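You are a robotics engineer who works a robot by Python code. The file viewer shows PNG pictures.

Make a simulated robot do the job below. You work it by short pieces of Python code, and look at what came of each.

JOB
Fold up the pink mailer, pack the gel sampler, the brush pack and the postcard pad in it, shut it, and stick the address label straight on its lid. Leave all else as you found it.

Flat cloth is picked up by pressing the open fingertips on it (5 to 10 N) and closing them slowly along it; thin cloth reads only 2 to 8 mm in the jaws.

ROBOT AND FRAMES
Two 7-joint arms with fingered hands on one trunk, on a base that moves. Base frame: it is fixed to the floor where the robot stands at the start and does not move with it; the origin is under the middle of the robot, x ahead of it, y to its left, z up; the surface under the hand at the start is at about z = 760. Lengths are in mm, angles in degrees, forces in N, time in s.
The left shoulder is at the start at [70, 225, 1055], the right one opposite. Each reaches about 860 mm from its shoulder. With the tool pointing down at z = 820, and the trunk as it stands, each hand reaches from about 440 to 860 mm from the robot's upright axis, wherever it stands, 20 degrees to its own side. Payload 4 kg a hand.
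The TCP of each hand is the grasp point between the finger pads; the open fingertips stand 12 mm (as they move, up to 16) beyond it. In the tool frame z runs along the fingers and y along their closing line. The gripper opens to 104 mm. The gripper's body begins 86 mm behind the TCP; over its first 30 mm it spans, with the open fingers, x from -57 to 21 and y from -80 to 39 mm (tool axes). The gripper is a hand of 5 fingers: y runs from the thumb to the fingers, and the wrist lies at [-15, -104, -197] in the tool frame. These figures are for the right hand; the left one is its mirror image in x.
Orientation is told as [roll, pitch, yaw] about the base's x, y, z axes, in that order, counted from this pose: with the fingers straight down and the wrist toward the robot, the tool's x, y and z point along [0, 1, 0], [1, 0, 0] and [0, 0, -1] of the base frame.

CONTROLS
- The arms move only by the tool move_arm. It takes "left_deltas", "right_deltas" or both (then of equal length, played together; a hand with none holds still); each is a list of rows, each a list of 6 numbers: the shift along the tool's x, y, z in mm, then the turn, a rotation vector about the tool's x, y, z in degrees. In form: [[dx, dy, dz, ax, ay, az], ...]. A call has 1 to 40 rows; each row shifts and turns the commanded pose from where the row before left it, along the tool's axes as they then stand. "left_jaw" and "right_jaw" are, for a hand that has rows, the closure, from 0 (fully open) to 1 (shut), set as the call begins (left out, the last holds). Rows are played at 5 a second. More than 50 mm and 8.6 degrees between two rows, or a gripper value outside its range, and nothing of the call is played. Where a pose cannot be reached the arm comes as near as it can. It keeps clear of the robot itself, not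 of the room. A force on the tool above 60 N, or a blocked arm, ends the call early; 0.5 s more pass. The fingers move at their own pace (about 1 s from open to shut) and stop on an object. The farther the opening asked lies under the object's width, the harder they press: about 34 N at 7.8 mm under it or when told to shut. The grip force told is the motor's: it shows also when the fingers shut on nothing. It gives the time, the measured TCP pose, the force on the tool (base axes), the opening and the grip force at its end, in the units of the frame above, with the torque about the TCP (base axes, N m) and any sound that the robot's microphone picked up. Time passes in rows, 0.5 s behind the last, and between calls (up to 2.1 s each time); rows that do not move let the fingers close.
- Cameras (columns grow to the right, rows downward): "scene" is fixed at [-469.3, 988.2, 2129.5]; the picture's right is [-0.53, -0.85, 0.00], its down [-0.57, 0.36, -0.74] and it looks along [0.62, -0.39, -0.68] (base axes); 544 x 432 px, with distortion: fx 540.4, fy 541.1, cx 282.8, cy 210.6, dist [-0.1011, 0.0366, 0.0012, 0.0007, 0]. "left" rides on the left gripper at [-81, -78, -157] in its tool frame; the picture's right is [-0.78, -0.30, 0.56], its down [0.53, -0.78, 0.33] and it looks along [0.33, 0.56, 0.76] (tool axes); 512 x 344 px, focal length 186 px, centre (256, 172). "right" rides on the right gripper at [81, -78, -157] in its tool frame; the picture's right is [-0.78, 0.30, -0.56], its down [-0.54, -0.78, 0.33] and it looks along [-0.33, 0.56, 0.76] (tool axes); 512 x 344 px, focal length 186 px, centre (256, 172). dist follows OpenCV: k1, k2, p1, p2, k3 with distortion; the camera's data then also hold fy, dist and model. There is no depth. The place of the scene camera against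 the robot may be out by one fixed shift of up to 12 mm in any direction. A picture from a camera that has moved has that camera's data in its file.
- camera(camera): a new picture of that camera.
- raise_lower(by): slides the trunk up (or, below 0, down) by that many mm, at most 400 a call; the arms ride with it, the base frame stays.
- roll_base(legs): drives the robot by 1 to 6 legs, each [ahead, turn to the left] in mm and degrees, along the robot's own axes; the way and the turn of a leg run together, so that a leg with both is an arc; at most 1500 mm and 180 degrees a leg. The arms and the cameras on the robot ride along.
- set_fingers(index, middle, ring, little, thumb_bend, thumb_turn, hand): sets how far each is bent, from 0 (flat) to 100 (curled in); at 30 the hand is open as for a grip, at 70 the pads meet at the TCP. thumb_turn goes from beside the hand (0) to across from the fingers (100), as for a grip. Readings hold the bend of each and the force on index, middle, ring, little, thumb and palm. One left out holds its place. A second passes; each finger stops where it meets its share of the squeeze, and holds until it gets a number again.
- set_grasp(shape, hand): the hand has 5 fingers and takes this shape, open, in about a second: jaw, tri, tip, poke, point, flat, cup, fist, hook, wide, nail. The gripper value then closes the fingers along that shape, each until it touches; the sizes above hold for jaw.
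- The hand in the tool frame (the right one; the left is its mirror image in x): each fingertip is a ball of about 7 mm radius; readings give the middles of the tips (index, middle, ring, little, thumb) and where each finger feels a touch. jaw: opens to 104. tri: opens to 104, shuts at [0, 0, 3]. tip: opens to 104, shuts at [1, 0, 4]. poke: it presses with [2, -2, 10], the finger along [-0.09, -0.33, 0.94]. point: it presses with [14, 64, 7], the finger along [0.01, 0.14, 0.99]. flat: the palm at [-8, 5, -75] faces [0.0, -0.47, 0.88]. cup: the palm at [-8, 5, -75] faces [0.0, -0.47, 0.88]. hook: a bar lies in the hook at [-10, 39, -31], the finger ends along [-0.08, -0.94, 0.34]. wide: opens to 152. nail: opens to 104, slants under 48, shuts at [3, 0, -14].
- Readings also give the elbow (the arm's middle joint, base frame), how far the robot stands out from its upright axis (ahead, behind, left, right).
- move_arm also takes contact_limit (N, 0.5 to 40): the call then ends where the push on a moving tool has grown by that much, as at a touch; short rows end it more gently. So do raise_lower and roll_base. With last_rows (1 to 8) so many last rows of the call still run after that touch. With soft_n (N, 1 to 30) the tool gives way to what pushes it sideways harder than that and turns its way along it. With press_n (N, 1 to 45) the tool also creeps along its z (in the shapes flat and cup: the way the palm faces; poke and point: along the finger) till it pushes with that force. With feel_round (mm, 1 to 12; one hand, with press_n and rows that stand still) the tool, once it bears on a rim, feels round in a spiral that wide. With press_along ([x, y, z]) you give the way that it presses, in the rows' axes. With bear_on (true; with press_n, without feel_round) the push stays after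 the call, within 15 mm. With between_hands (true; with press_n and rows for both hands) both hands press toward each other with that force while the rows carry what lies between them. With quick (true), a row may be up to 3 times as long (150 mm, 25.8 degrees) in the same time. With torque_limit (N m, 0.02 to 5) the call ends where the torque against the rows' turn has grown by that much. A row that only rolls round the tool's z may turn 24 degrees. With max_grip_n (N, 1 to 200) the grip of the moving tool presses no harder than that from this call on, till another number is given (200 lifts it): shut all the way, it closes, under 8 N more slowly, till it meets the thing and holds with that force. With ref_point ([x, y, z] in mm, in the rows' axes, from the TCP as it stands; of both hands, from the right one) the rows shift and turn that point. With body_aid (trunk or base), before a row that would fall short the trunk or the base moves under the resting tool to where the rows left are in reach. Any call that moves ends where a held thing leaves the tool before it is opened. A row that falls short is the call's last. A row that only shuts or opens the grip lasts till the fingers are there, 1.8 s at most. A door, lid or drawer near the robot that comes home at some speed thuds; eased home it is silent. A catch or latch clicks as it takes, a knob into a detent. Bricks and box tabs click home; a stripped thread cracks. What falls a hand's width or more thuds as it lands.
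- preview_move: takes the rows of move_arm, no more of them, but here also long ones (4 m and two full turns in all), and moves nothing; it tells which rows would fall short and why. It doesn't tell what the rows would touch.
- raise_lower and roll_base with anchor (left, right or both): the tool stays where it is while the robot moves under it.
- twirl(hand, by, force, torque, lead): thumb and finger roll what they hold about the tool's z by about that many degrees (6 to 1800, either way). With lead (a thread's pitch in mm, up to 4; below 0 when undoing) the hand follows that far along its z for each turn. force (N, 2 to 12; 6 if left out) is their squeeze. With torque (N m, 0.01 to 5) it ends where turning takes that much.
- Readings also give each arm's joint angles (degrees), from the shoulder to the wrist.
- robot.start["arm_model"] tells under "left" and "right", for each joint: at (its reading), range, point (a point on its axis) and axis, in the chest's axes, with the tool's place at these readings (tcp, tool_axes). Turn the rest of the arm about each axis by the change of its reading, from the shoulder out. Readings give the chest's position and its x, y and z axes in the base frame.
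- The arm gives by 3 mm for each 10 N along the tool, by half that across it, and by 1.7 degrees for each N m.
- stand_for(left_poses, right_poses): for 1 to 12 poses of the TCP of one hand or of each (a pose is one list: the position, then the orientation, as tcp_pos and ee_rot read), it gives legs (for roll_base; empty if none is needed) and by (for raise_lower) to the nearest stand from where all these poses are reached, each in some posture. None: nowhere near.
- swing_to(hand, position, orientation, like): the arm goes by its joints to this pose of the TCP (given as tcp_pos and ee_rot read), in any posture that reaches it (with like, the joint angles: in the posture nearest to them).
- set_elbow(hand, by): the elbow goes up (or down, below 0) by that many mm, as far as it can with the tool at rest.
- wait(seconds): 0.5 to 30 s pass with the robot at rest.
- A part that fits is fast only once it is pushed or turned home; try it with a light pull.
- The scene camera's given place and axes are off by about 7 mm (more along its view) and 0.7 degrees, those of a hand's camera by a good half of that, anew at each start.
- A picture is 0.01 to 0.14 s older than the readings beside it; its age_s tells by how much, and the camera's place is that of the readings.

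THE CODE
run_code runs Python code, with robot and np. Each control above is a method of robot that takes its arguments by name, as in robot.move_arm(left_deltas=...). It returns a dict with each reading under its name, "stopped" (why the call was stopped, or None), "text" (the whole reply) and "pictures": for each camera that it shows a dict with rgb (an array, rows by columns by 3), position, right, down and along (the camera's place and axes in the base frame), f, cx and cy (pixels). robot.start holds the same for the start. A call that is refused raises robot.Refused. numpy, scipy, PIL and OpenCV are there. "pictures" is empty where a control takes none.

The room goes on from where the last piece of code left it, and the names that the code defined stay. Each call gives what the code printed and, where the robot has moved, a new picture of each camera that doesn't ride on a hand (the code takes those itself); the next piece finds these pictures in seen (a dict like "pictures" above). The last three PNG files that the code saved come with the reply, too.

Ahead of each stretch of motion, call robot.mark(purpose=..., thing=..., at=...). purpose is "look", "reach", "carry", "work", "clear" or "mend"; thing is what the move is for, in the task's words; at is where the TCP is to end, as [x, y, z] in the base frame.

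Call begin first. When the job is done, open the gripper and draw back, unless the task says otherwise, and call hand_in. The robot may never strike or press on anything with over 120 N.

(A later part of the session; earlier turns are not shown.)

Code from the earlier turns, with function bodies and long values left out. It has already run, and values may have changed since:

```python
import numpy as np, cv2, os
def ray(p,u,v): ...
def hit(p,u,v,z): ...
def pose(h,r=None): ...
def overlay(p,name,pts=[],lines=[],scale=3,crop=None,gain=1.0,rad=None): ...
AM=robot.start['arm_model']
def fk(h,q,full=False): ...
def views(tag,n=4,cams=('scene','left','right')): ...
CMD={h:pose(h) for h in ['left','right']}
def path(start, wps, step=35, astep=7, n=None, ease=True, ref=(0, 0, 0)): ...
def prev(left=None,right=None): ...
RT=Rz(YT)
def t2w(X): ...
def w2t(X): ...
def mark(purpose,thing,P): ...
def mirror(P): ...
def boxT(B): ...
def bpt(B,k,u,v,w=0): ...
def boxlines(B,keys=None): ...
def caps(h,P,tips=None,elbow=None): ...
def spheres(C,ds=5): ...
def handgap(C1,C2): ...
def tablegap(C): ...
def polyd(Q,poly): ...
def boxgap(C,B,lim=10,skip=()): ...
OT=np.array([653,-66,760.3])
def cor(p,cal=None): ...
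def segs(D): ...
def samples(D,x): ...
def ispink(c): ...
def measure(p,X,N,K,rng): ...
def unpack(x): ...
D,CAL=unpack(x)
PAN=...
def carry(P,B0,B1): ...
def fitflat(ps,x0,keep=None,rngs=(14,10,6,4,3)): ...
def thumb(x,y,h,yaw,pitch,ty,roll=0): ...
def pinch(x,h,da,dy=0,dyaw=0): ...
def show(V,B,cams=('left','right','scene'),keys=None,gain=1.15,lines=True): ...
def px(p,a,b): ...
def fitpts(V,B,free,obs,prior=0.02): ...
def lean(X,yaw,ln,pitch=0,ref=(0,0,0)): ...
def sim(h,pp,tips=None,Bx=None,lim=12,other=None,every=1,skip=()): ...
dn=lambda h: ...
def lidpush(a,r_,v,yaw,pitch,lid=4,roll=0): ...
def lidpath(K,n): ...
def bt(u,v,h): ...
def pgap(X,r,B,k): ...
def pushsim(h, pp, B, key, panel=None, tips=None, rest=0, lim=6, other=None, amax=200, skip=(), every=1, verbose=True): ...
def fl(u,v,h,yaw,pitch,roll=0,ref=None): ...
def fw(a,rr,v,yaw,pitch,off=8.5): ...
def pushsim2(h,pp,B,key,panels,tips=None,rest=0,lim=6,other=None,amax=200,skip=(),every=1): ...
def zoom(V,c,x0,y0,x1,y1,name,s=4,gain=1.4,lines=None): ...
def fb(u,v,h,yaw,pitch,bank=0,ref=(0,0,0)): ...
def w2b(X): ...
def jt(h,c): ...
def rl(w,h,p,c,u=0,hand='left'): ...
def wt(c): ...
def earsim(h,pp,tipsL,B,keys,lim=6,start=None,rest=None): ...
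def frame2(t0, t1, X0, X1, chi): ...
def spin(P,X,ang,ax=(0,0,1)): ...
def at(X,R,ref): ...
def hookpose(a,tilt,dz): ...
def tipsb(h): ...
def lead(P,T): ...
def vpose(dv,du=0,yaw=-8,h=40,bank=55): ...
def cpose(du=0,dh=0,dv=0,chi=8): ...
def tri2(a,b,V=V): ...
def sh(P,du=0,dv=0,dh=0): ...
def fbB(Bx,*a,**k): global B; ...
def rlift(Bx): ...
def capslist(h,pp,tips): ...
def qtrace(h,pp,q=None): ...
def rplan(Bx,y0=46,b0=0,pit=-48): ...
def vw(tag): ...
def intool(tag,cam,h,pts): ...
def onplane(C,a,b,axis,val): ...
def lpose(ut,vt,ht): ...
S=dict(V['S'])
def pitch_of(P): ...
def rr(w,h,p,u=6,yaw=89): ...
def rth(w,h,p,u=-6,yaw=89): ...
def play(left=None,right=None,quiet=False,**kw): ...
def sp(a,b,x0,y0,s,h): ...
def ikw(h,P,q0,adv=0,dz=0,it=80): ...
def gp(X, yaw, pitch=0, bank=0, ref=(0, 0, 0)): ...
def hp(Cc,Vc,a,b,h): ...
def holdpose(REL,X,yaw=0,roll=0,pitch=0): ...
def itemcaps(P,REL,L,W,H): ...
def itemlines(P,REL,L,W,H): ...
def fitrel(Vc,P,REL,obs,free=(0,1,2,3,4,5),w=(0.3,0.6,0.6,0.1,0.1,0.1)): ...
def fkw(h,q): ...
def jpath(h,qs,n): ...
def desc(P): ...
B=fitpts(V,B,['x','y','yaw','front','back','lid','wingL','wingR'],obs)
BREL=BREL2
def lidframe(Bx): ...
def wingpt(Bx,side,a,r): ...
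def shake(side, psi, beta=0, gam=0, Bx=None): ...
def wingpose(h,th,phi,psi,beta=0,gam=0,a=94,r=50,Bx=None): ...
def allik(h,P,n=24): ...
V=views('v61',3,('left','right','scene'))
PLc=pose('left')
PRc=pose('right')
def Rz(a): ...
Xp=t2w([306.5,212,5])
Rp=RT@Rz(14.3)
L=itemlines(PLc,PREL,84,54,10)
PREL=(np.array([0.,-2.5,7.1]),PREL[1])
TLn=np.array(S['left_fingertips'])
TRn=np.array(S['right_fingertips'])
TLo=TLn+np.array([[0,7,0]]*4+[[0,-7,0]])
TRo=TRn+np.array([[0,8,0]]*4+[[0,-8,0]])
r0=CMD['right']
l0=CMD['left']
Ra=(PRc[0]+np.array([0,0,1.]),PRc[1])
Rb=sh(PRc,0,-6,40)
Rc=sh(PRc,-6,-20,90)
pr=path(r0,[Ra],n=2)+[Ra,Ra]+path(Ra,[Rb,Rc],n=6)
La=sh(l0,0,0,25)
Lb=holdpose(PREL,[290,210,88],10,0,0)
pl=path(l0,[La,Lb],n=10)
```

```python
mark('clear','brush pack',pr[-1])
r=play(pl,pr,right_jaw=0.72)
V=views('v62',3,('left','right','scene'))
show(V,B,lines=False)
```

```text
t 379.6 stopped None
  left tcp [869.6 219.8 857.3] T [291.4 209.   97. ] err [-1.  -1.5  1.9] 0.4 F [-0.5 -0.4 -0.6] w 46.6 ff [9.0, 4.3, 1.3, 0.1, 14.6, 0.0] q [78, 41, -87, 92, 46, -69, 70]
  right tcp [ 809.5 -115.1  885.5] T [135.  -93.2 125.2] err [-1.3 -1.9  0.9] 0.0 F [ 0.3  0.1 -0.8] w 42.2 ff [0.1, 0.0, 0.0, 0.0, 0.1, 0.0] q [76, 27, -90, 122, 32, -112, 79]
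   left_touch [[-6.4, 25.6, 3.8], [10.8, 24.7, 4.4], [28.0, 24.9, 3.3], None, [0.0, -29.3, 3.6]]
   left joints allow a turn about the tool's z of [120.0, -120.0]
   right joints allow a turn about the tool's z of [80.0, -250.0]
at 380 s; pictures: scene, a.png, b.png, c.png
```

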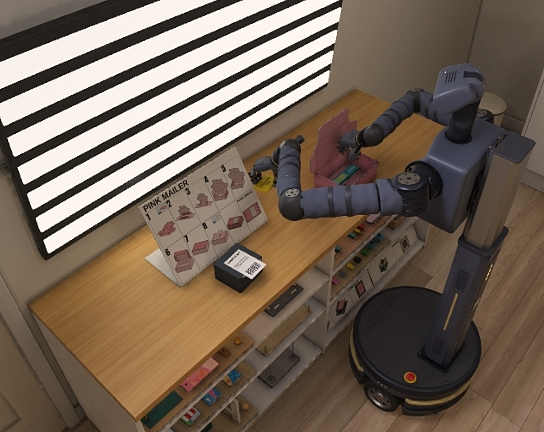

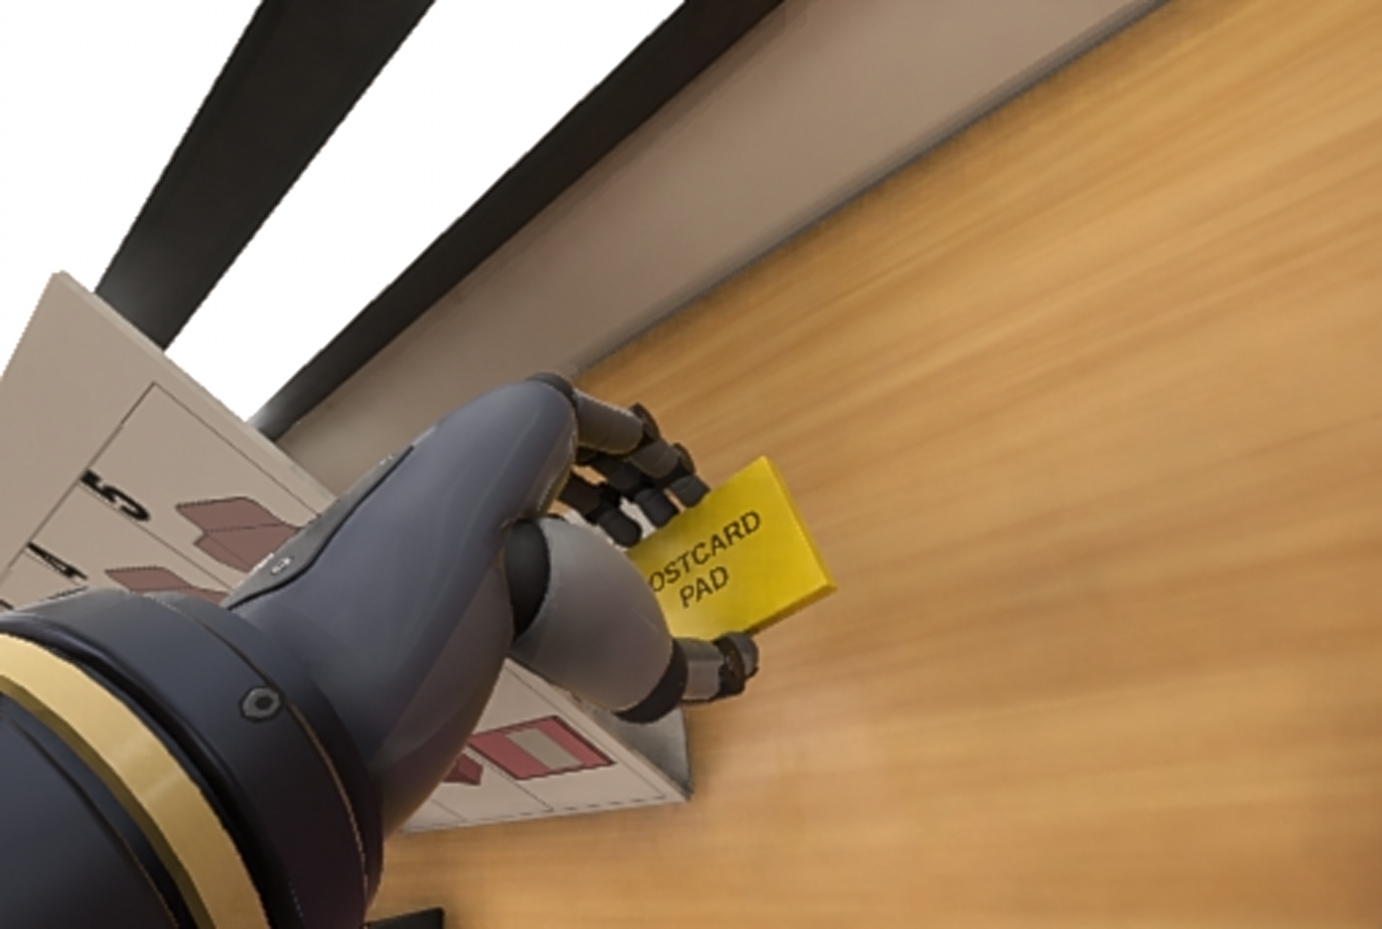

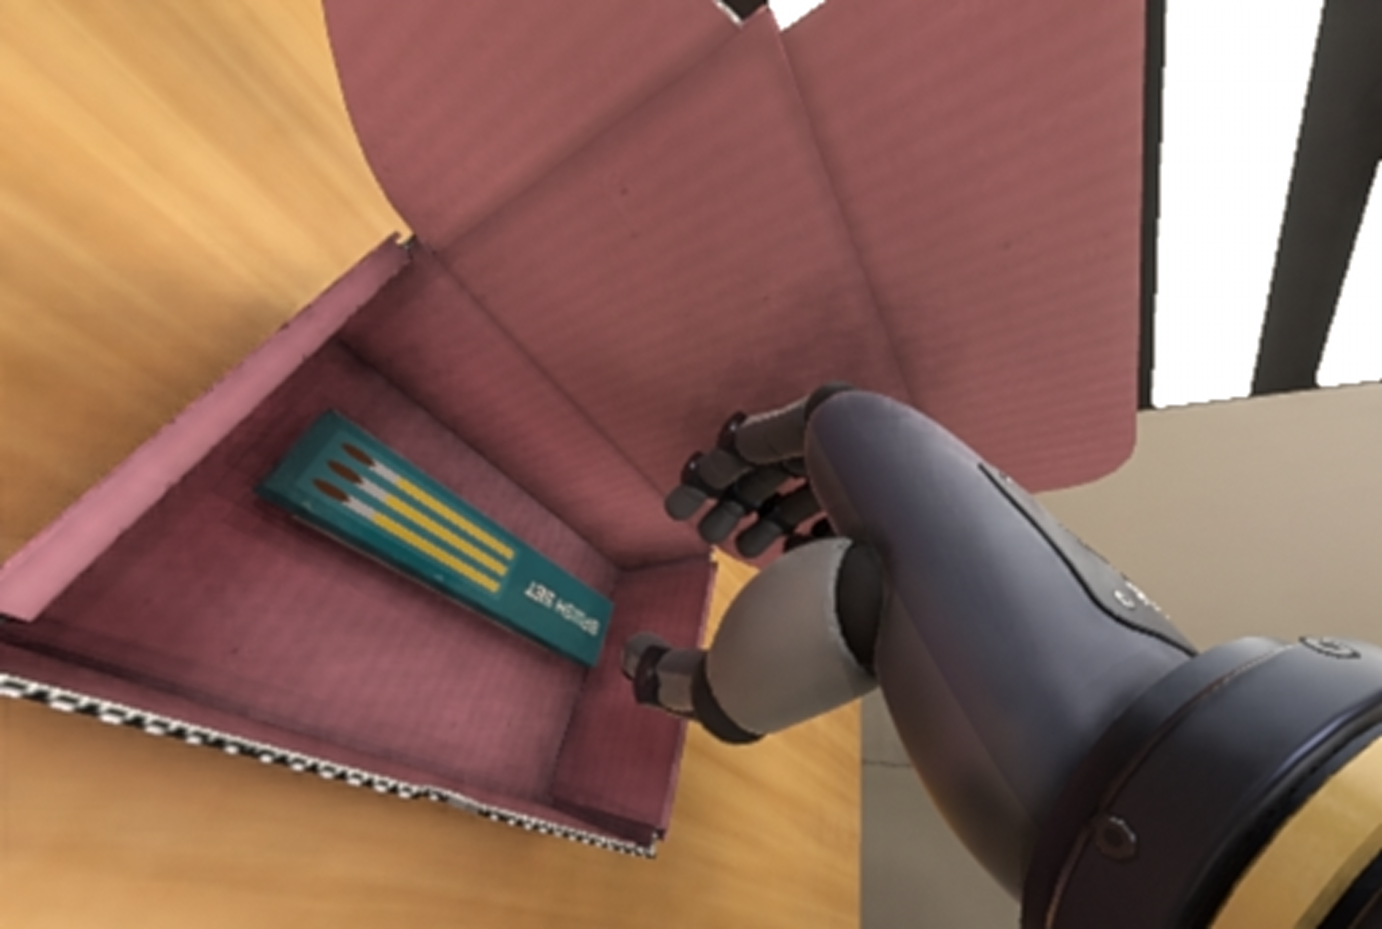

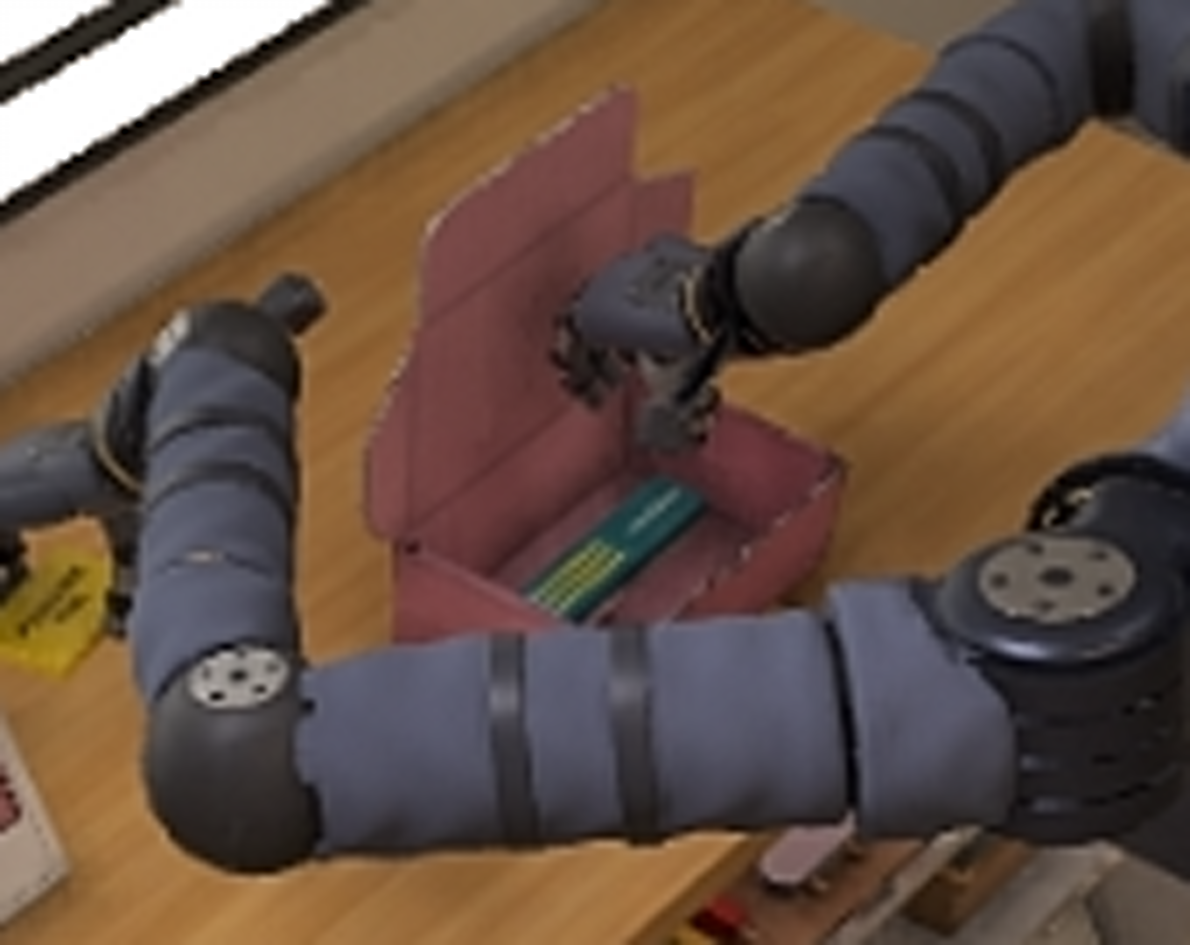

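```python
Vc=V['right']
for a,b in ((330,409),(258,489),(597,668),(613,600)):
    X=hit(Vc,*px(Vc,a,b),OT[2]+30) if False else None
    u,v=a/2.7,b/2.7
    X=hit(Vc,u,v,OT[2]+30); print(w2t(X),w2b(X))
show(V,B,cams=('right','scene'))
```

```text
[145.   13.5  30. ] [19.7 90.4 30. ]
[108.2  12.4  30. ] [-17.1  89.7  30. ]
[ 117.1 -158.3   30. ] [-10.2 -81.   30. ]
[ 153.9 -153.4   30. ] [ 26.7 -76.5  30. ]
at 380 s; pictures: a.png, b.png
```

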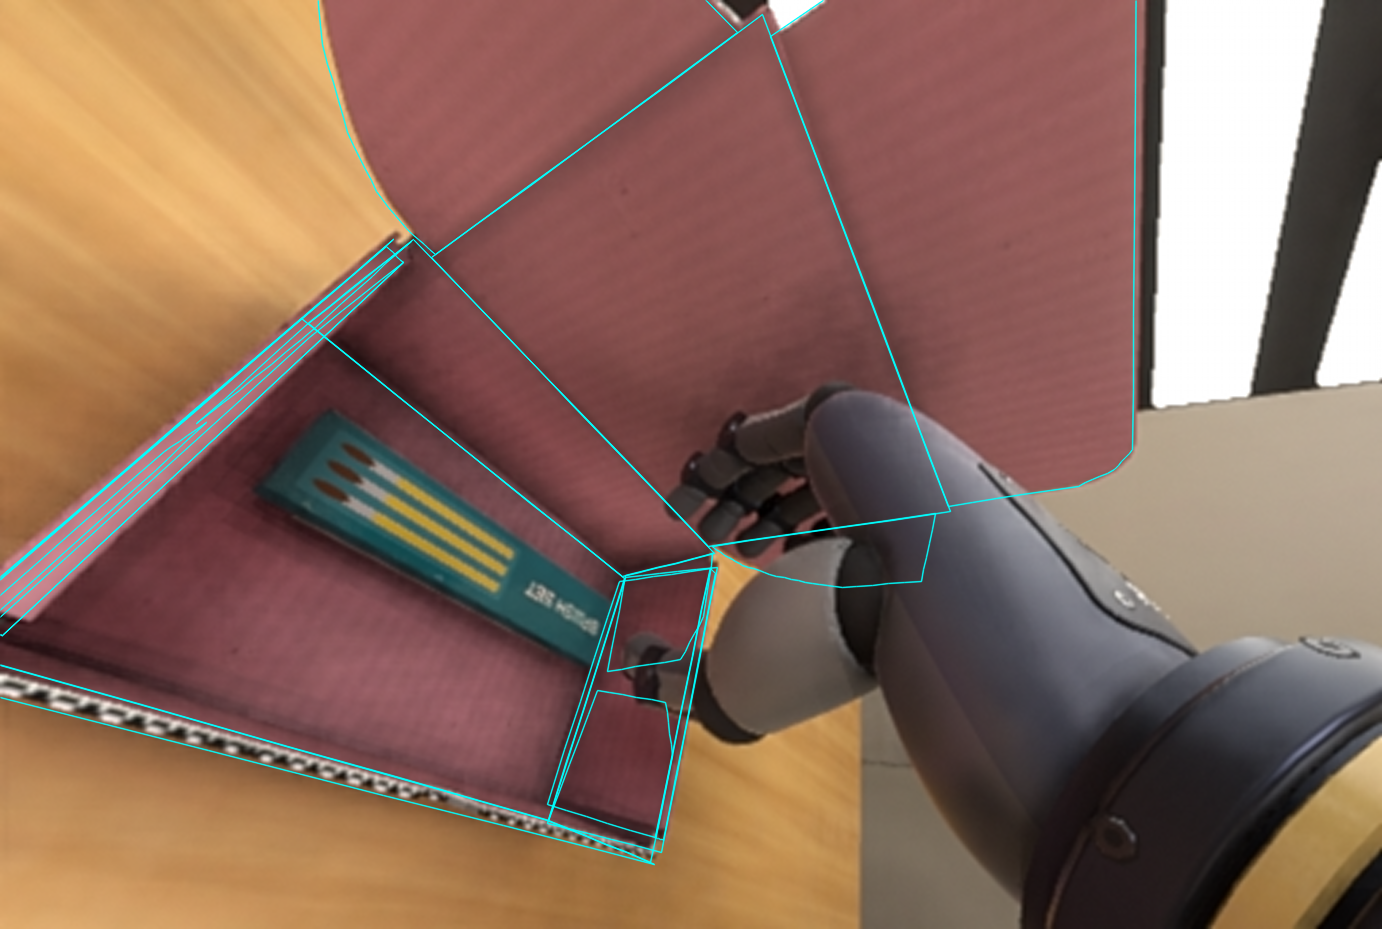

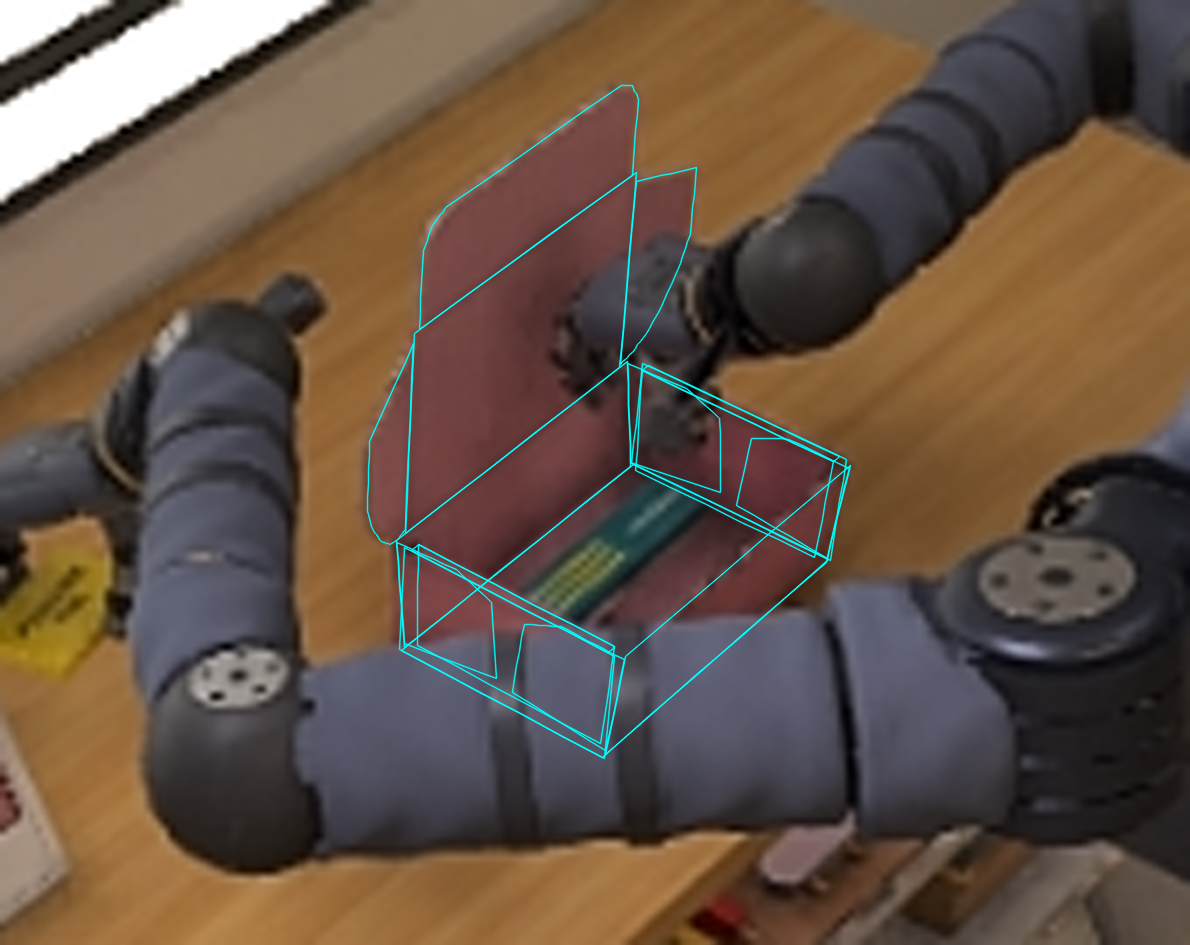

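```python
Vs=V['scene']
print(px(Vs,668,475),px(Vc,613,600))
def tri(pairs):
    A=np.zeros((3,3));b=np.zeros(3);rs=[]
    for p,(u,v) in pairs:
        o=ray(p,u,v)
        if isinstance(o,tuple): c,d=o
        else: c,d=np.array(p['position']),o
        d=d/np.linalg.norm(d); M=np.eye(3)-np.outer(d,d); A+=M; b+=M@c; rs.append((c,d))
    X=np.linalg.solve(A,b)
    return X,[np.linalg.norm(np.cross(X-c,d)) for c,d in rs]
for s_,r_ in (((668,475),(613,600)),((712,497),(597,668))):
    X,e=tri([(Vs,px(Vs,*s_)),(Vc,px(Vc,*r_))]); print(w2b(X),e)
zoom(V,'right',80,130,260,270,'a.png',s=7,gain=1.6)
zoom(V,'scene',320,150,380,200,'b.png',s=18,gain=1.6)
```

```text
[353.  163.4] [226.7 221.9]
[-10.4 -18.3  93.9] [np.float64(4.434933312068274), np.float64(4.43493331206834)]
[-21.3 -54.8  60.3] [np.float64(3.116077187288674), np.float64(3.116077187288608)]
at 380 s; pictures: a.png, b.png
```

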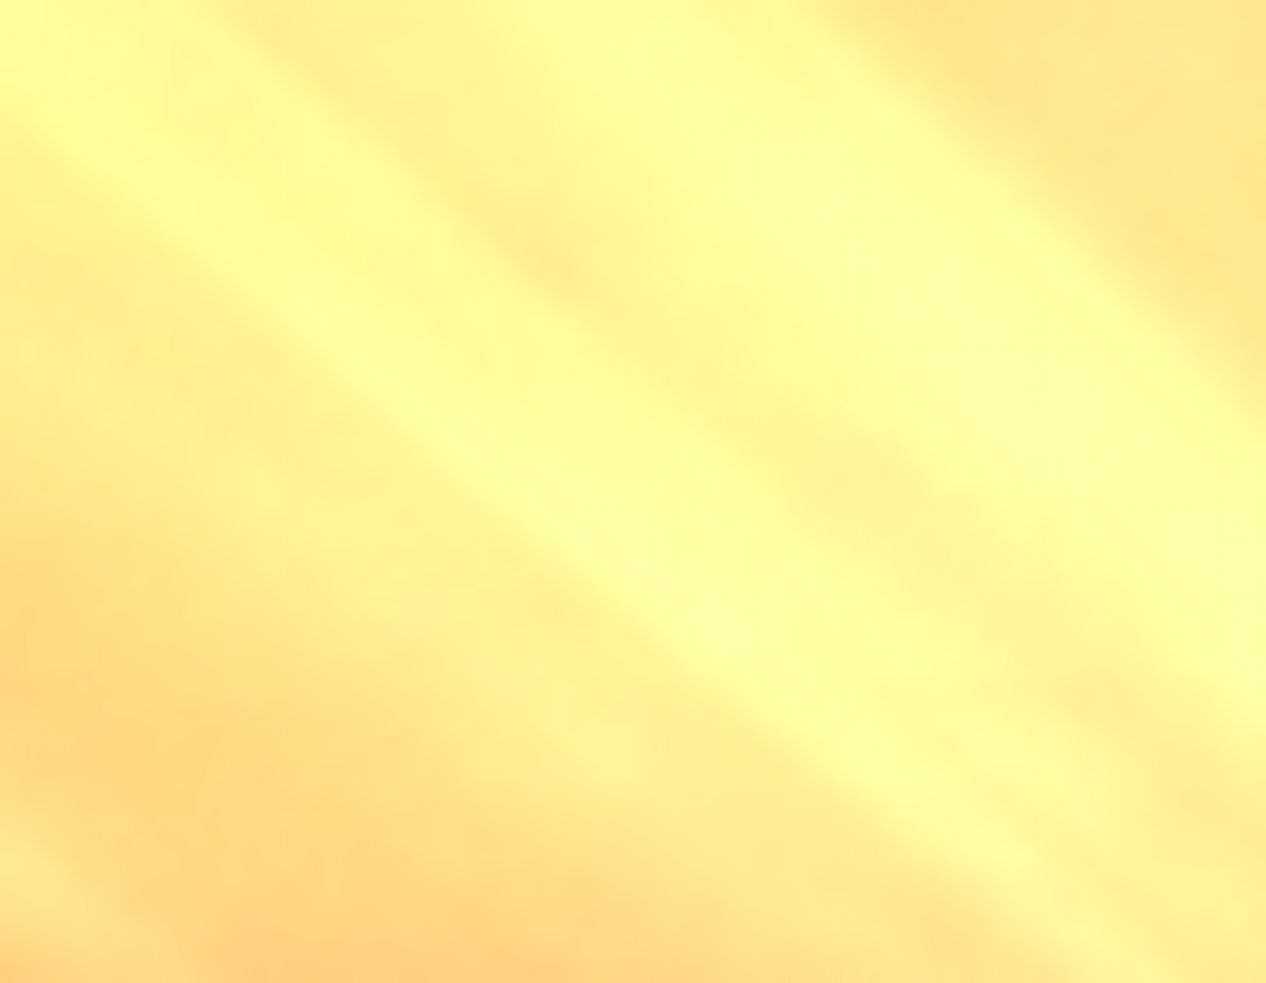

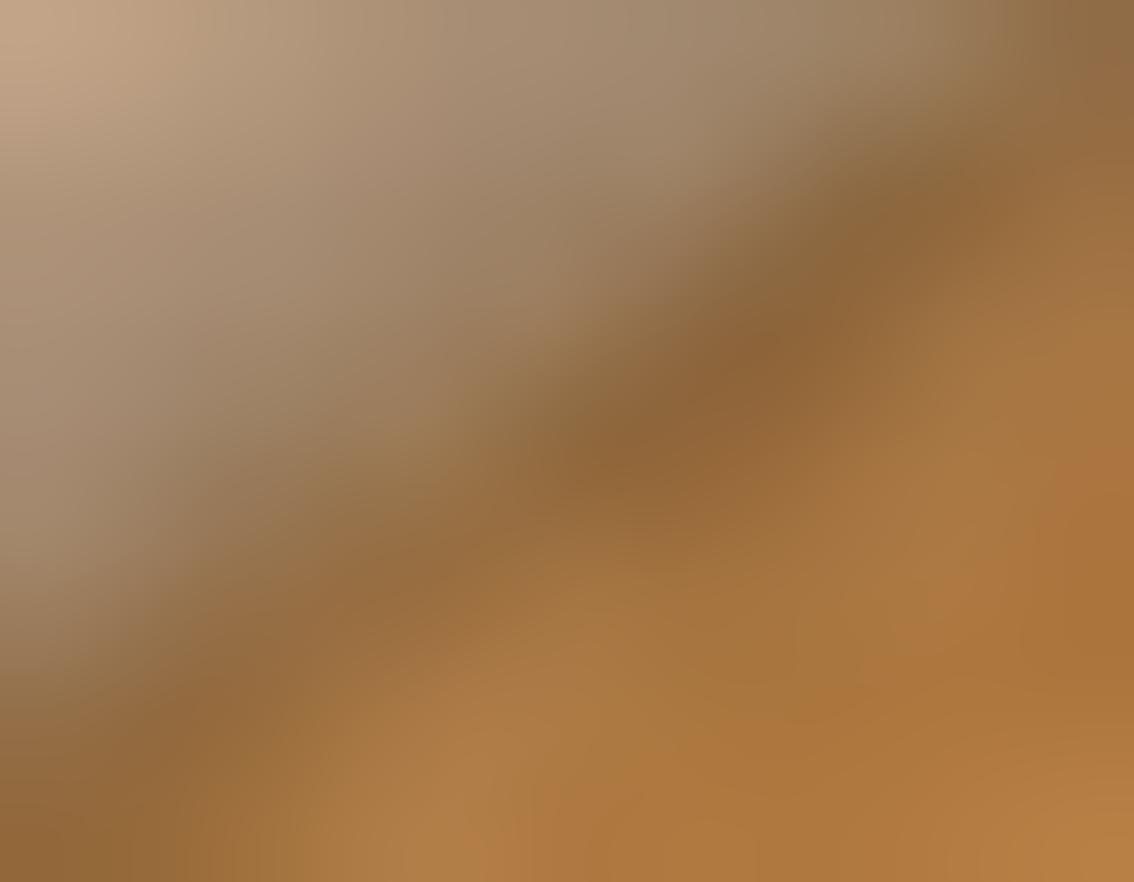

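```python
print(type(CAL), {k:np.round(v,2) for k,v in CAL.items()} if isinstance(CAL,dict) else CAL)
Cc=cor(Vc); Cs=cor(Vs)
for h in (30,):
    for a,b in ((330,409),(258,489),(597,668),(613,600)):
        print(hp(Cc,Vc,a,b,h))
    for a,b in ((668,475),(712,497)): print('scene',hp(Cs,Vs,a,b,h))
zoom(V,'right',220,370,700,720,'a.png',s=7,gain=1.7)
```

```text
<class 'dict'> {'scene': array([ 1.6,  2.8, -7.4, -0.1, -0.1, -0.5]), 'left': array([-2. , -0.6,  2.8, -0.1,  0.2, -0.1]), 'right': array([ 2.5, -5.2,  6.6, -0.3,  0.5,  0.2])}
[154.6  10.   30. ]
[117.7   9.1  30. ]
[ 125.7 -162.2   30. ]
[ 162.8 -157.6   30. ]
scene [ 154.6 -161.3   30. ]
scene [ 123.5 -161.3   30. ]
at 380 s; pictures: none, as the robot has not moved
```

```python
for h in ('right','left'):
    for th,phi,psi in ((0,0,70),(45,0,50),(96,0,24),(96,25,24),(96,45,24)):
        Pw,Bx=wingpose(h,th,phi,psi)
        Rr=RT.T@Pw[1]
        wr=w2t(Pw[0]+Pw[1]@np.array([-15*(1 if h=='right' else -1),-104,-197]))
        print(h,th,phi,psi,w2t(Pw[0]),'x',np.round(Rr[:,0],2).tolist(),'y',np.round(Rr[:,1],2).tolist(),'z',np.round(Rr[:,2],2).tolist(),'wrist',wr,Bx['lid'])
print(PAN['wingR']); print(PAN['tuck']); print(PAN['lid'])
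```

```text
right 0 0 70 [ 206.7 -231.1  163.7] x [0.0, 0.0, 1.0] y [0.94, -0.33, 0.0] z [0.33, 0.94, 0.0] wrist [  43.3 -382.5  148.7] 7.700000000000003
right 45 0 50 [ 170.  -217.1  163.7] x [0.0, 0.0, 1.0] y [0.77, -0.63, 0.0] z [0.63, 0.77, 0.0] wrist [ -35.3 -303.4  148.7] 7.700000000000003
right 96 0 24 [ 153.5 -175.9  163.7] x [0.0, 0.0, 1.0] y [0.42, -0.91, 0.0] z [0.91, 0.42, 0.0] wrist [ -68.9 -163.5  148.7] 7.700000000000003
right 96 25 24 [ 118.5 -176.3  133.9] x [0.0, 0.0, 1.0] y [0.42, -0.91, 0.0] z [0.91, 0.42, 0.0] wrist [-103.9 -163.9  118.9] 32.7
right 96 45 24 [ 101.7 -176.4  101. ] x [0.0, 0.0, 1.0] y [0.42, -0.91, 0.0] z [0.91, 0.42, 0.0] wrist [-120.7 -164.1   86. ] 52.7
left 0 0 70 [203.2  78.5 163.7] x [0.0, 0.0, -1.0] y [0.94, 0.35, 0.0] z [0.35, -0.94, 0.0] wrist [ 36.4 226.2 148.7] 7.700000000000003
left 45 0 50 [166.8  63.6 163.7] x [0.0, 0.0, -1.0] y [0.76, 0.65, 0.0] z [0.65, -0.76, 0.0] wrist [-40.4 145.4 148.7] 7.700000000000003
left 96 0 24 [151.3  22.1 163.7] x [0.0, 0.0, -1.0] y [0.4, 0.92, 0.0] z [0.92, -0.4, 0.0] wrist [-70.8   4.7 148.7] 7.700000000000003
left 96 25 24 [116.3  21.7 133.9] x [0.0, 0.0, -1.0] y [0.4, 0.92, 0.0] z [0.92, -0.4, 0.0] wrist [-105.8    4.3  118.9] 32.7
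left 96 45 24 [ 99.4  21.5 101. ] x [0.0, 0.0, -1.0] y [0.4, 0.92, 0.0] z [0.92, -0.4, 0.0] wrist [-122.6    4.1   86. ] 52.7
('lid', ((0, -102), (-1, 0)), [(144, -102), (146, -114), (152, -127), (164, -141), (182, -155), (202, -165), (248, -165), (269, -102)])
('lid', ((275.5, 0), (0, -1)), [(275.5, -97.5), (325, -97), (337, -90), (342.5, -79), (342.5, 79), (337, 90), (325, 97), (275.5, 97.5)])
('back', ((141.4, 0), (0, -1)), [(141.4, -102), (275.5, -102), (275.5, 102), (141.4, 102)])
at 380 s; pictures: none, as the robot has not moved
```

```python
def wseq(h,**k):
    return [wingpose(h,th,phi,psi,**k)[0] for th,phi,psi in ((0,0,70),(24,0,60),(48,0,48),(72,0,36),(98,0,24),(98,15,24),(98,30,24),(98,45,24))]
WR=wseq('right')
R0_=CMD['right']
mid=(t2w([130,-230,165]),path(R0_,[WR[0]],n=2,ease=False)[0][1])
pre=sh(WR[0],-15,-60,0)
pp=path(R0_,[mid,pre],n=14)+[WR[0]]+WR[1:]+[]
r=prev(None,pp)
q=np.array(S['right_joint angles'])
for adv in (0,-100,-150,-200):
    print('adv',adv)
    q=np.array(S['right_joint angles']);
    for i,P_ in enumerate(pp):
        o=ikw('right',P_,q,adv=adv if i>=13 else 0)
        q=o[0]
        if i in (6,10,13,14,16,18,21): print('  ',i,np.round(q).astype(int),np.round(o[1:],1) if len(o)>1 else '')
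```

```text
preview 22 rows: right hand would fall short: row 10 (row 10: joint 7 at its end (1 is at the shoulder); short by 5.0 mm and 3.0 degrees; another posture of the arm reaches the last pose; with body_aid the robot looks for a place from which the rows are in reach)
right fingertips at the last pose, as now bent (base frame): [[823.0, -223.0, 869.0], [822.0, -222.0, 852.0], [820.0, -225.0, 835.0], [812.0, -235.0, 821.0], [783.0, -179.0, 863.0]]
adv 0
Traceback (most recent call last):
  File "code255", line 16, in <module>
    if i in (6,10,13,14,16,18,21): print('  ',i,np.round(q).astype(int),np.round(o[1:],1) if len(o)>1 else '')
                                                                        ~~~~~~~~^^^^^^^^^
ValueError: setting an array element with a sequence. The requested array has an inhomogeneous shape after 1 dimensions. The detected shape was (2,) + inhomogeneous part.
at 380 s; pictures: scene
```

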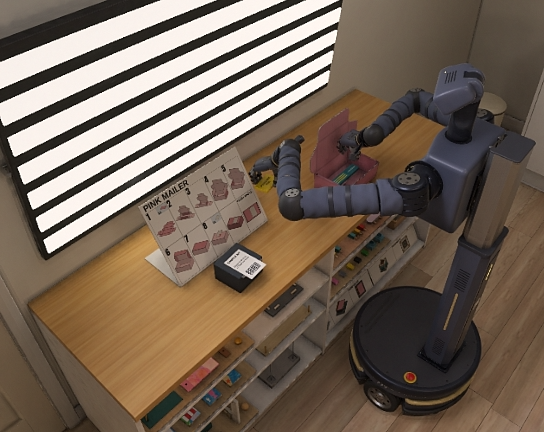

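```python
q=np.array(S['right_joint angles'])
o=ikw('right',pp[3],q); print(o)
o=allik('right',WR[0]); print(type(o),len(o)); print(o[:3])
o=fk('right',q,True); print(type(o),[np.shape(x) for x in o])
print(AM['right'] if isinstance(AM,dict) else type(AM))
```

```text
(array([ 67.8,  61.6, -75.7, 137.9,  34.9, -80. ,  84.7]), np.float64(2.0818036776188317e-13), array([ 696.4, -574.7, 1071. ]))
<class 'list'> 4
[(array([ -0.5,  23.3,  11.6, 105.1,  92.3, -41.1,  28. ]), array([ 512.6, -479.8,  830.7])), (array([ 10.3,  64.7, -33.3, 105.1,  38.8,  13.5, 110.2]), array([ 586.4, -623.3,  986.6])), (array([  33.7,   72.3,  -64.6,  105.1, -111.1,  -23.3,  -92.4]), array([ 618.7, -628.9, 1039.1]))]
<class 'tuple'> [(3,), (3, 3), (7, 3), (7, 3)]
{'at': [96.46, 18.87, -70.9, 85.62, -119.41, 95.13, -119.51], 'range': [[-66.0, 170.0], [-23.0, 147.0], [-147.0, 147.0], [2.0, 144.0], [-164.0, 164.0], [-115.0, 115.0], [-172.0, 172.0]], 'point': [[69.8, -155.2, 0.1], [69.8, -225.2, 0.0], [162.9, -257.2, 10.6], [385.4, -314.0, 42.4], [437.3, -235.8, 80.4], [508.5, -53.1, 157.7], [541.6, -53.1, 113.8]], 'axis': [[0.0, -1.0, -0.0002], [0.1126, 0.0002, -0.9936], [0.9402, -0.3234, 0.1065], [-0.2116, -0.3099, 0.9269], [0.3378, 0.8668, 0.3669], [-0.6951, 0.4925, -0.5237], [0.6019, 0.0003, -0.7986]], 'slides': [False, False, False, False, False, False, False], 'tcp': [613.0, -38.1, -39.5], 'tool_axes': [[-0.0002, 1.0, 0.0002], [1.0, 0.0002, 0.0001], [0.0001, 0.0002, -1.0]]}
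at 380 s; pictures: none, as the robot has not moved
```

```python
RNG={h:np.array(AM[h]['range']) for h in ('left','right')}
def chest(adv=0,dz=0,dyaw=0,lat=0):
    c=np.array(S['chest position'],float); A_=np.array(S['chest axes'],float).T
    c=c+A_[:,0]*adv+A_[:,1]*lat+np.array([0,0,dz]); return c,Rz(dyaw)@A_
from scipy.spatial.transform import Rotation as Rot
def wrapq(q): return (np.asarray(q)+180)%360-180
def jac(h,q):
    p,R,pts,ax=fk(h,q,True)
    J=np.zeros((6,7))
    for i in range(7):
        J[:3,i]=np.cross(ax[i],p-pts[i]); J[3:,i]=ax[i]*200
    return p,R,pts,J
def solve(h,p,R,q,it=30):
    q=np.array(q,float)
    for _ in range(it):
        pp_,RR,pts,J=jac(h,q)
        e=np.r_[p-pp_,Rot.from_matrix(R@RR.T).as_rotvec()*200]
        if np.linalg.norm(e)<0.05: break
        dq=J.T@np.linalg.solve(J@J.T+np.eye(6)*4,e); m=np.abs(dq).max()
        if m>0.3: dq*=0.3/m
        q+=np.degrees(dq)
    return q,np.linalg.norm(e),pts,J
def sweep(h,P,ch,q0,step=7,n=26):
    c,A_=ch; p=A_.T@(P[0]-c); R=A_.T@P[1]
    q,e,pts,J=solve(h,p,R,q0,200)
    if e>1: return []
    out=[]
    for sg in (1,-1):
        qq=q.copy(); prevn=None; L=[]
        for k in range(n):
            qq,e,pts,J=solve(h,p,R,qq)
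            if e>1: break
            L.append((qq.copy(),c+A_@pts[3]))
            nv=np.linalg.svd(J)[2][-1]
            if prevn is None: nv=nv*sg*np.sign(nv[2])
            elif nv@prevn<0: nv=-nv
            prevn=nv; qq=qq+nv*step/max(np.abs(nv[:3]).max(),0.35)
        out= (L[::-1]+out[1:]) if sg==-1 else L
    return out
def flip(q): return wrapq([q[0],q[1],q[2],q[3],q[4]+180,-q[5],q[6]+180])
def marg(h,q): return float(np.minimum(q-RNG[h][:,0],RNG[h][:,1]-q).min())
q0=[10,40,-30,110,60,-30,60]
for adv,dz in ((-150,0),(-150,80)):
    ch=chest(adv,dz)
    for i in (0,4,7):
        print('adv',adv,dz,'pose',i)
        for q,el in sweep('right',WR[i],ch,q0,step=14,n=6):
            q=wrapq(q); qa=q if q[5]<0 else flip(q)
            print('   ',np.round(qa).astype(int),round(marg('right',qa)),'| flip',round(marg('right',flip(qa))),'elbow',np.round(w2t(el)))
```

```text
adv -150 0 pose 0
    [  61   52  -85   72 -132  -25  -62] 32 | flip 54 elbow [-231. -468.  269.]
    [  52   51  -69   72 -151  -21  -50] 13 | flip 42 elbow [-242. -464.  242.]
    [  44   48  -54   72 -176  -19  -32] -12 | flip 24 elbow [-253. -454.  213.]
    [ 37  44 -40  72 157 -21 -13] 7 | flip 5 elbow [-261. -439.  185.]
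    [ 33  38 -28  72 134 -25   2] 30 | flip -6 elbow [-266. -417.  159.]
    [ 29  32 -15  72 115 -31  11] 49 | flip 3 elbow [-267. -388.  134.]
    [ 28  22   0  72  98 -41  16] 45 | flip 8 elbow [-263. -344.  111.]
    [ 29  12  14  72  84 -51  16] 35 | flip 8 elbow [-251. -295.  100.]
    [ 33   3  28  72  71 -62  13] 26 | flip 5 elbow [-233. -246.  104.]
    [ 38  -5  42  72  59 -71   9] 18 | flip 1 elbow [-210. -204.  121.]
    [ 45 -11  56  72  48 -79   3] 12 | flip -5 elbow [-186. -173.  148.]
adv -150 0 pose 4
    [ 33  37 -57 104 -42 -66 177] -5 | flip 26 elbow [-265. -403.  147.]
    [ 23  30 -42 104 -46 -58 167] 5 | flip 30 elbow [-295. -371.  107.]
    [ 15  18 -27 104 -49 -48 155] 17 | flip 33 elbow [-327. -316.   71.]
    [  9   5 -14 104 -48 -36 140] 28 | flip 28 elbow [-352. -243.   50.]
    [  7 -11  -1 104 -39 -24 116] 12 | flip 12 elbow [-365. -158.   53.]
    [  8 -22   9 104 -20 -18  86] 1 | flip 1 elbow [-363.  -98.   71.]
    [ 10 -31  17 104   3 -16  56] -8 | flip -13 elbow [-357.  -58.   93.]
    [ 14 -39  27 104  25 -19  25] -16 | flip -16 elbow [-345.  -21.  121.]
    [ 23 -48  42 104  41 -25  -2] -25 | flip -25 elbow [-324.   16.  165.]
    [ 33 -53  57 104  47 -32 -15] -30 | flip -30 elbow [-303.   35.  203.]
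    [ 44 -56  72 104  49 -37 -24] -33 | flip -33 elbow [-286.   45.  234.]
adv -150 0 pose 7
    [ 11  29 -41 105 -59 -56 176] -4 | flip 39 elbow [-352. -370.   86.]
    [  3  18 -26 105 -63 -43 167] 5 | flip 39 elbow [-391. -313.   56.]
    [ -2   4 -14 105 -65 -30 156] 16 | flip 27 elbow [-418. -241.   42.]
    [ -4 -10  -1 105 -58 -16 136] 13 | flip 13 elbow [-429. -162.   47.]
    [ -4 -19   6 105 -36  -9 108] 4 | flip 4 elbow [-427. -117.   58.]
    [ -3 -23   9 105 -10  -7  78] 0 | flip -6 elbow [-424.  -95.   66.]
    [ -2 -26  13 105  16  -7  49] -3 | flip -3 elbow [-420.  -78.   74.]
    [ -1 -31  17 105  42 -10  19] -8 | flip -8 elbow [-413.  -56.   86.]
    [  3 -40  28 105  60 -18  -7] -17 | flip -17 elbow [-394.  -17.  114.]
    [ 12 -49  43 105  65 -29 -21] -26 | flip -26 elbow [-364.   19.  153.]
    [ 22 -54  58 105  64 -36 -28] -31 | flip -31 elbow [-339.   37.  184.]
adv -150 80 pose 0
    [  52   44  -79   58 -140  -33  -59] 24 | flip 51 elbow [-224. -435.  300.]
    [  45   43  -65   58 -158  -30  -50] 6 | flip 42 elbow [-236. -429.  277.]
    [  39   40  -50   58 -178  -29  -39] -14 | flip 31 elbow [-248. -417.  254.]
    [ 34  35 -36  58 160 -30 -26] 4 | flip 18 elbow [-256. -400.  231.]
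    [ 30  30 -22  58 140 -33 -16] 24 | flip 8 elbow [-262. -378.  211.]
    [ 28  24  -9  58 122 -39  -8] 42 | flip 0 elbow [-263. -349.  194.]
    [ 28  16   5  58 104 -46  -3] 39 | flip -5 elbow [-258. -313.  182.]
    [ 30   9  19  58  89 -54  -2] 32 | flip -6 elbow [-247. -276.  179.]
    [ 33   2  34  58  75 -62  -4] 25 | flip -4 elbow [-231. -241.  185.]
    [ 38  -4  48  58  63 -69  -7] 19 | flip -1 elbow [-212. -212.  199.]
    [ 44  -8  62  58  51 -76 -11] 15 | flip 3 elbow [-191. -191.  220.]
adv -150 80 pose 4
    [ 12  17 -30  93 -64 -42 174] -2 | flip 40 elbow [-342. -309.  144.]
    [  7   5 -15  93 -69 -29 164] 8 | flip 28 elbow [-368. -245.  127.]
    [  5  -8  -1  93 -71 -16 151] 15 | flip 15 elbow [-379. -172.  128.]
    [  5 -16   7  93 -62  -8 135] 7 | flip 7 elbow [-378. -130.  138.]
    [  6 -21  12  93 -37  -4 105] 2 | flip 2 elbow [-375. -108.  145.]
    [  6 -23  14  93  -9  -3  76] 0 | flip -7 elbow [-373.  -98.  149.]
    [  7 -24  16  93  18  -3  47] -1 | flip -1 elbow [-372.  -91.  153.]
    [  8 -26  18  93  45  -5  18] -3 | flip -3 elbow [-369.  -80.  159.]
    [ 10 -32  26  93  67 -11 -10] -9 | flip -9 elbow [-359.  -52.  176.]
    [ 17 -41  40  93  71 -21 -25] -18 | flip -18 elbow [-337.  -15.  209.]
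    [ 26 -46  55  93  70 -29 -32] -23 | flip -23 elbow [-313.    7.  241.]
adv -150 80 pose 7
    [   7   23  -39   90  -74  -49 -169] 3 | flip 46 elbow [-370. -337.  147.]
    [   1   13  -24   90  -84  -37 -173] -1 | flip 36 elbow [-403. -286.  129.]
    [  -3    0  -10   90  -97  -23 -173] -1 | flip 23 elbow [-425. -218.  121.]
    [  -4  -11    1   90 -119  -12 -161] 11 | flip 12 elbow [-429. -161.  127.]
    [  -4  -16    7   90 -149   -8 -137] 7 | flip 7 elbow [-427. -131.  134.]
    [  -3  -19   11   90 -178   -7 -110] -14 | flip 4 elbow [-424. -115.  139.]
    [ -2 -23  15  90 152  -7 -84] 0 | flip 0 elbow [-420.  -99.  145.]
    [ -1 -27  21  90 123 -11 -59] -4 | flip -4 elbow [-411.  -76.  156.]
    [  4 -36  34  90 100 -21 -45] -13 | flip -13 elbow [-389.  -36.  180.]
    [ 12 -43  48  90  89 -31 -43] -20 | flip -20 elbow [-360.   -7.  209.]
    [ 21 -47  63  90  82 -39 -44] -24 | flip -24 elbow [-333.   10.  235.]
at 380 s; pictures: none, as the robot has not moved
```

```python
WL=wseq('left')
q0=[10,30,-30,110,60,-30,60]
for adv,dz,dy in ((-150,0,0),):
    ch=chest(adv,dz,dy)
    for i in (0,2,4,7):
        print('adv',adv,dz,dy,'pose',i)
        for q,el in sweep('left',WL[i],ch,q0,step=14,n=6):
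            q=wrapq(q); qa=q if q[5]<0 else flip(q)
            if qa[1]>-12: print('   ',np.round(qa).astype(int),round(marg('left',qa)),'| flip',round(marg('left',flip(qa))),'elbow',np.round(w2t(el)))
print(S['left_joint angles'])
```

```text
adv -150 0 0 pose 0
    [ 41  30 -50  80 -21  -1 160] 12 | flip 5 elbow [-231.  385.  160.]
    [ 40  30 -49  80   7  -1 131] 41 | flip -9 elbow [-232.  383.  157.]
    [ 40  30 -48  80  35  -1 102] 53 | flip 19 elbow [-233.  381.  155.]
    [ 39  29 -46  80  62  -3  74] 52 | flip 46 elbow [-236.  377.  149.]
    [ 36  26 -40  80  75  -6  56] 49 | flip 48 elbow [-242.  365.  137.]
    [ 32  21 -30  80  77 -13  45] 44 | flip 37 elbow [-252.  337.  115.]
    [ 28  11 -16  80  73 -23  37] 34 | flip 29 elbow [-263.  291.   94.]
    [ 26   1  -3  80  67 -34  29] 24 | flip 21 elbow [-268.  235.   84.]
    [ 27 -10  11  80  60 -45  21] 13 | flip 13 elbow [-265.  177.   90.]
adv -150 0 0 pose 2
    [  48   33  -75   97  -39  -50 -174] -2 | flip 23 elbow [-213.  395.  185.]
    [ 38  29 -60  97 -40 -43 175] -3 | flip 24 elbow [-241.  378.  145.]
    [ 28  23 -45  97 -39 -36 161] 11 | flip 23 elbow [-272.  344.  106.]
    [ 19  11 -29  97 -31 -27 137] 34 | flip 15 elbow [-306.  286.   71.]
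    [ 14   0 -17  97 -14 -22 107] 23 | flip -2 elbow [-330.  222.   57.]
    [ 12 -11  -7  97   5 -21  76] 12 | flip -11 elbow [-342.  165.   60.]
adv -150 0 0 pose 4
adv -150 0 0 pose 7
    [  7  -6 -36  91 -82 -50 166] 6 | flip 17 elbow [-374.  182.   50.]
[78.0, 40.9, -87.1, 92.5, 45.5, -69.0, 69.5]
at 380 s; pictures: none, as the robot has not moved
```

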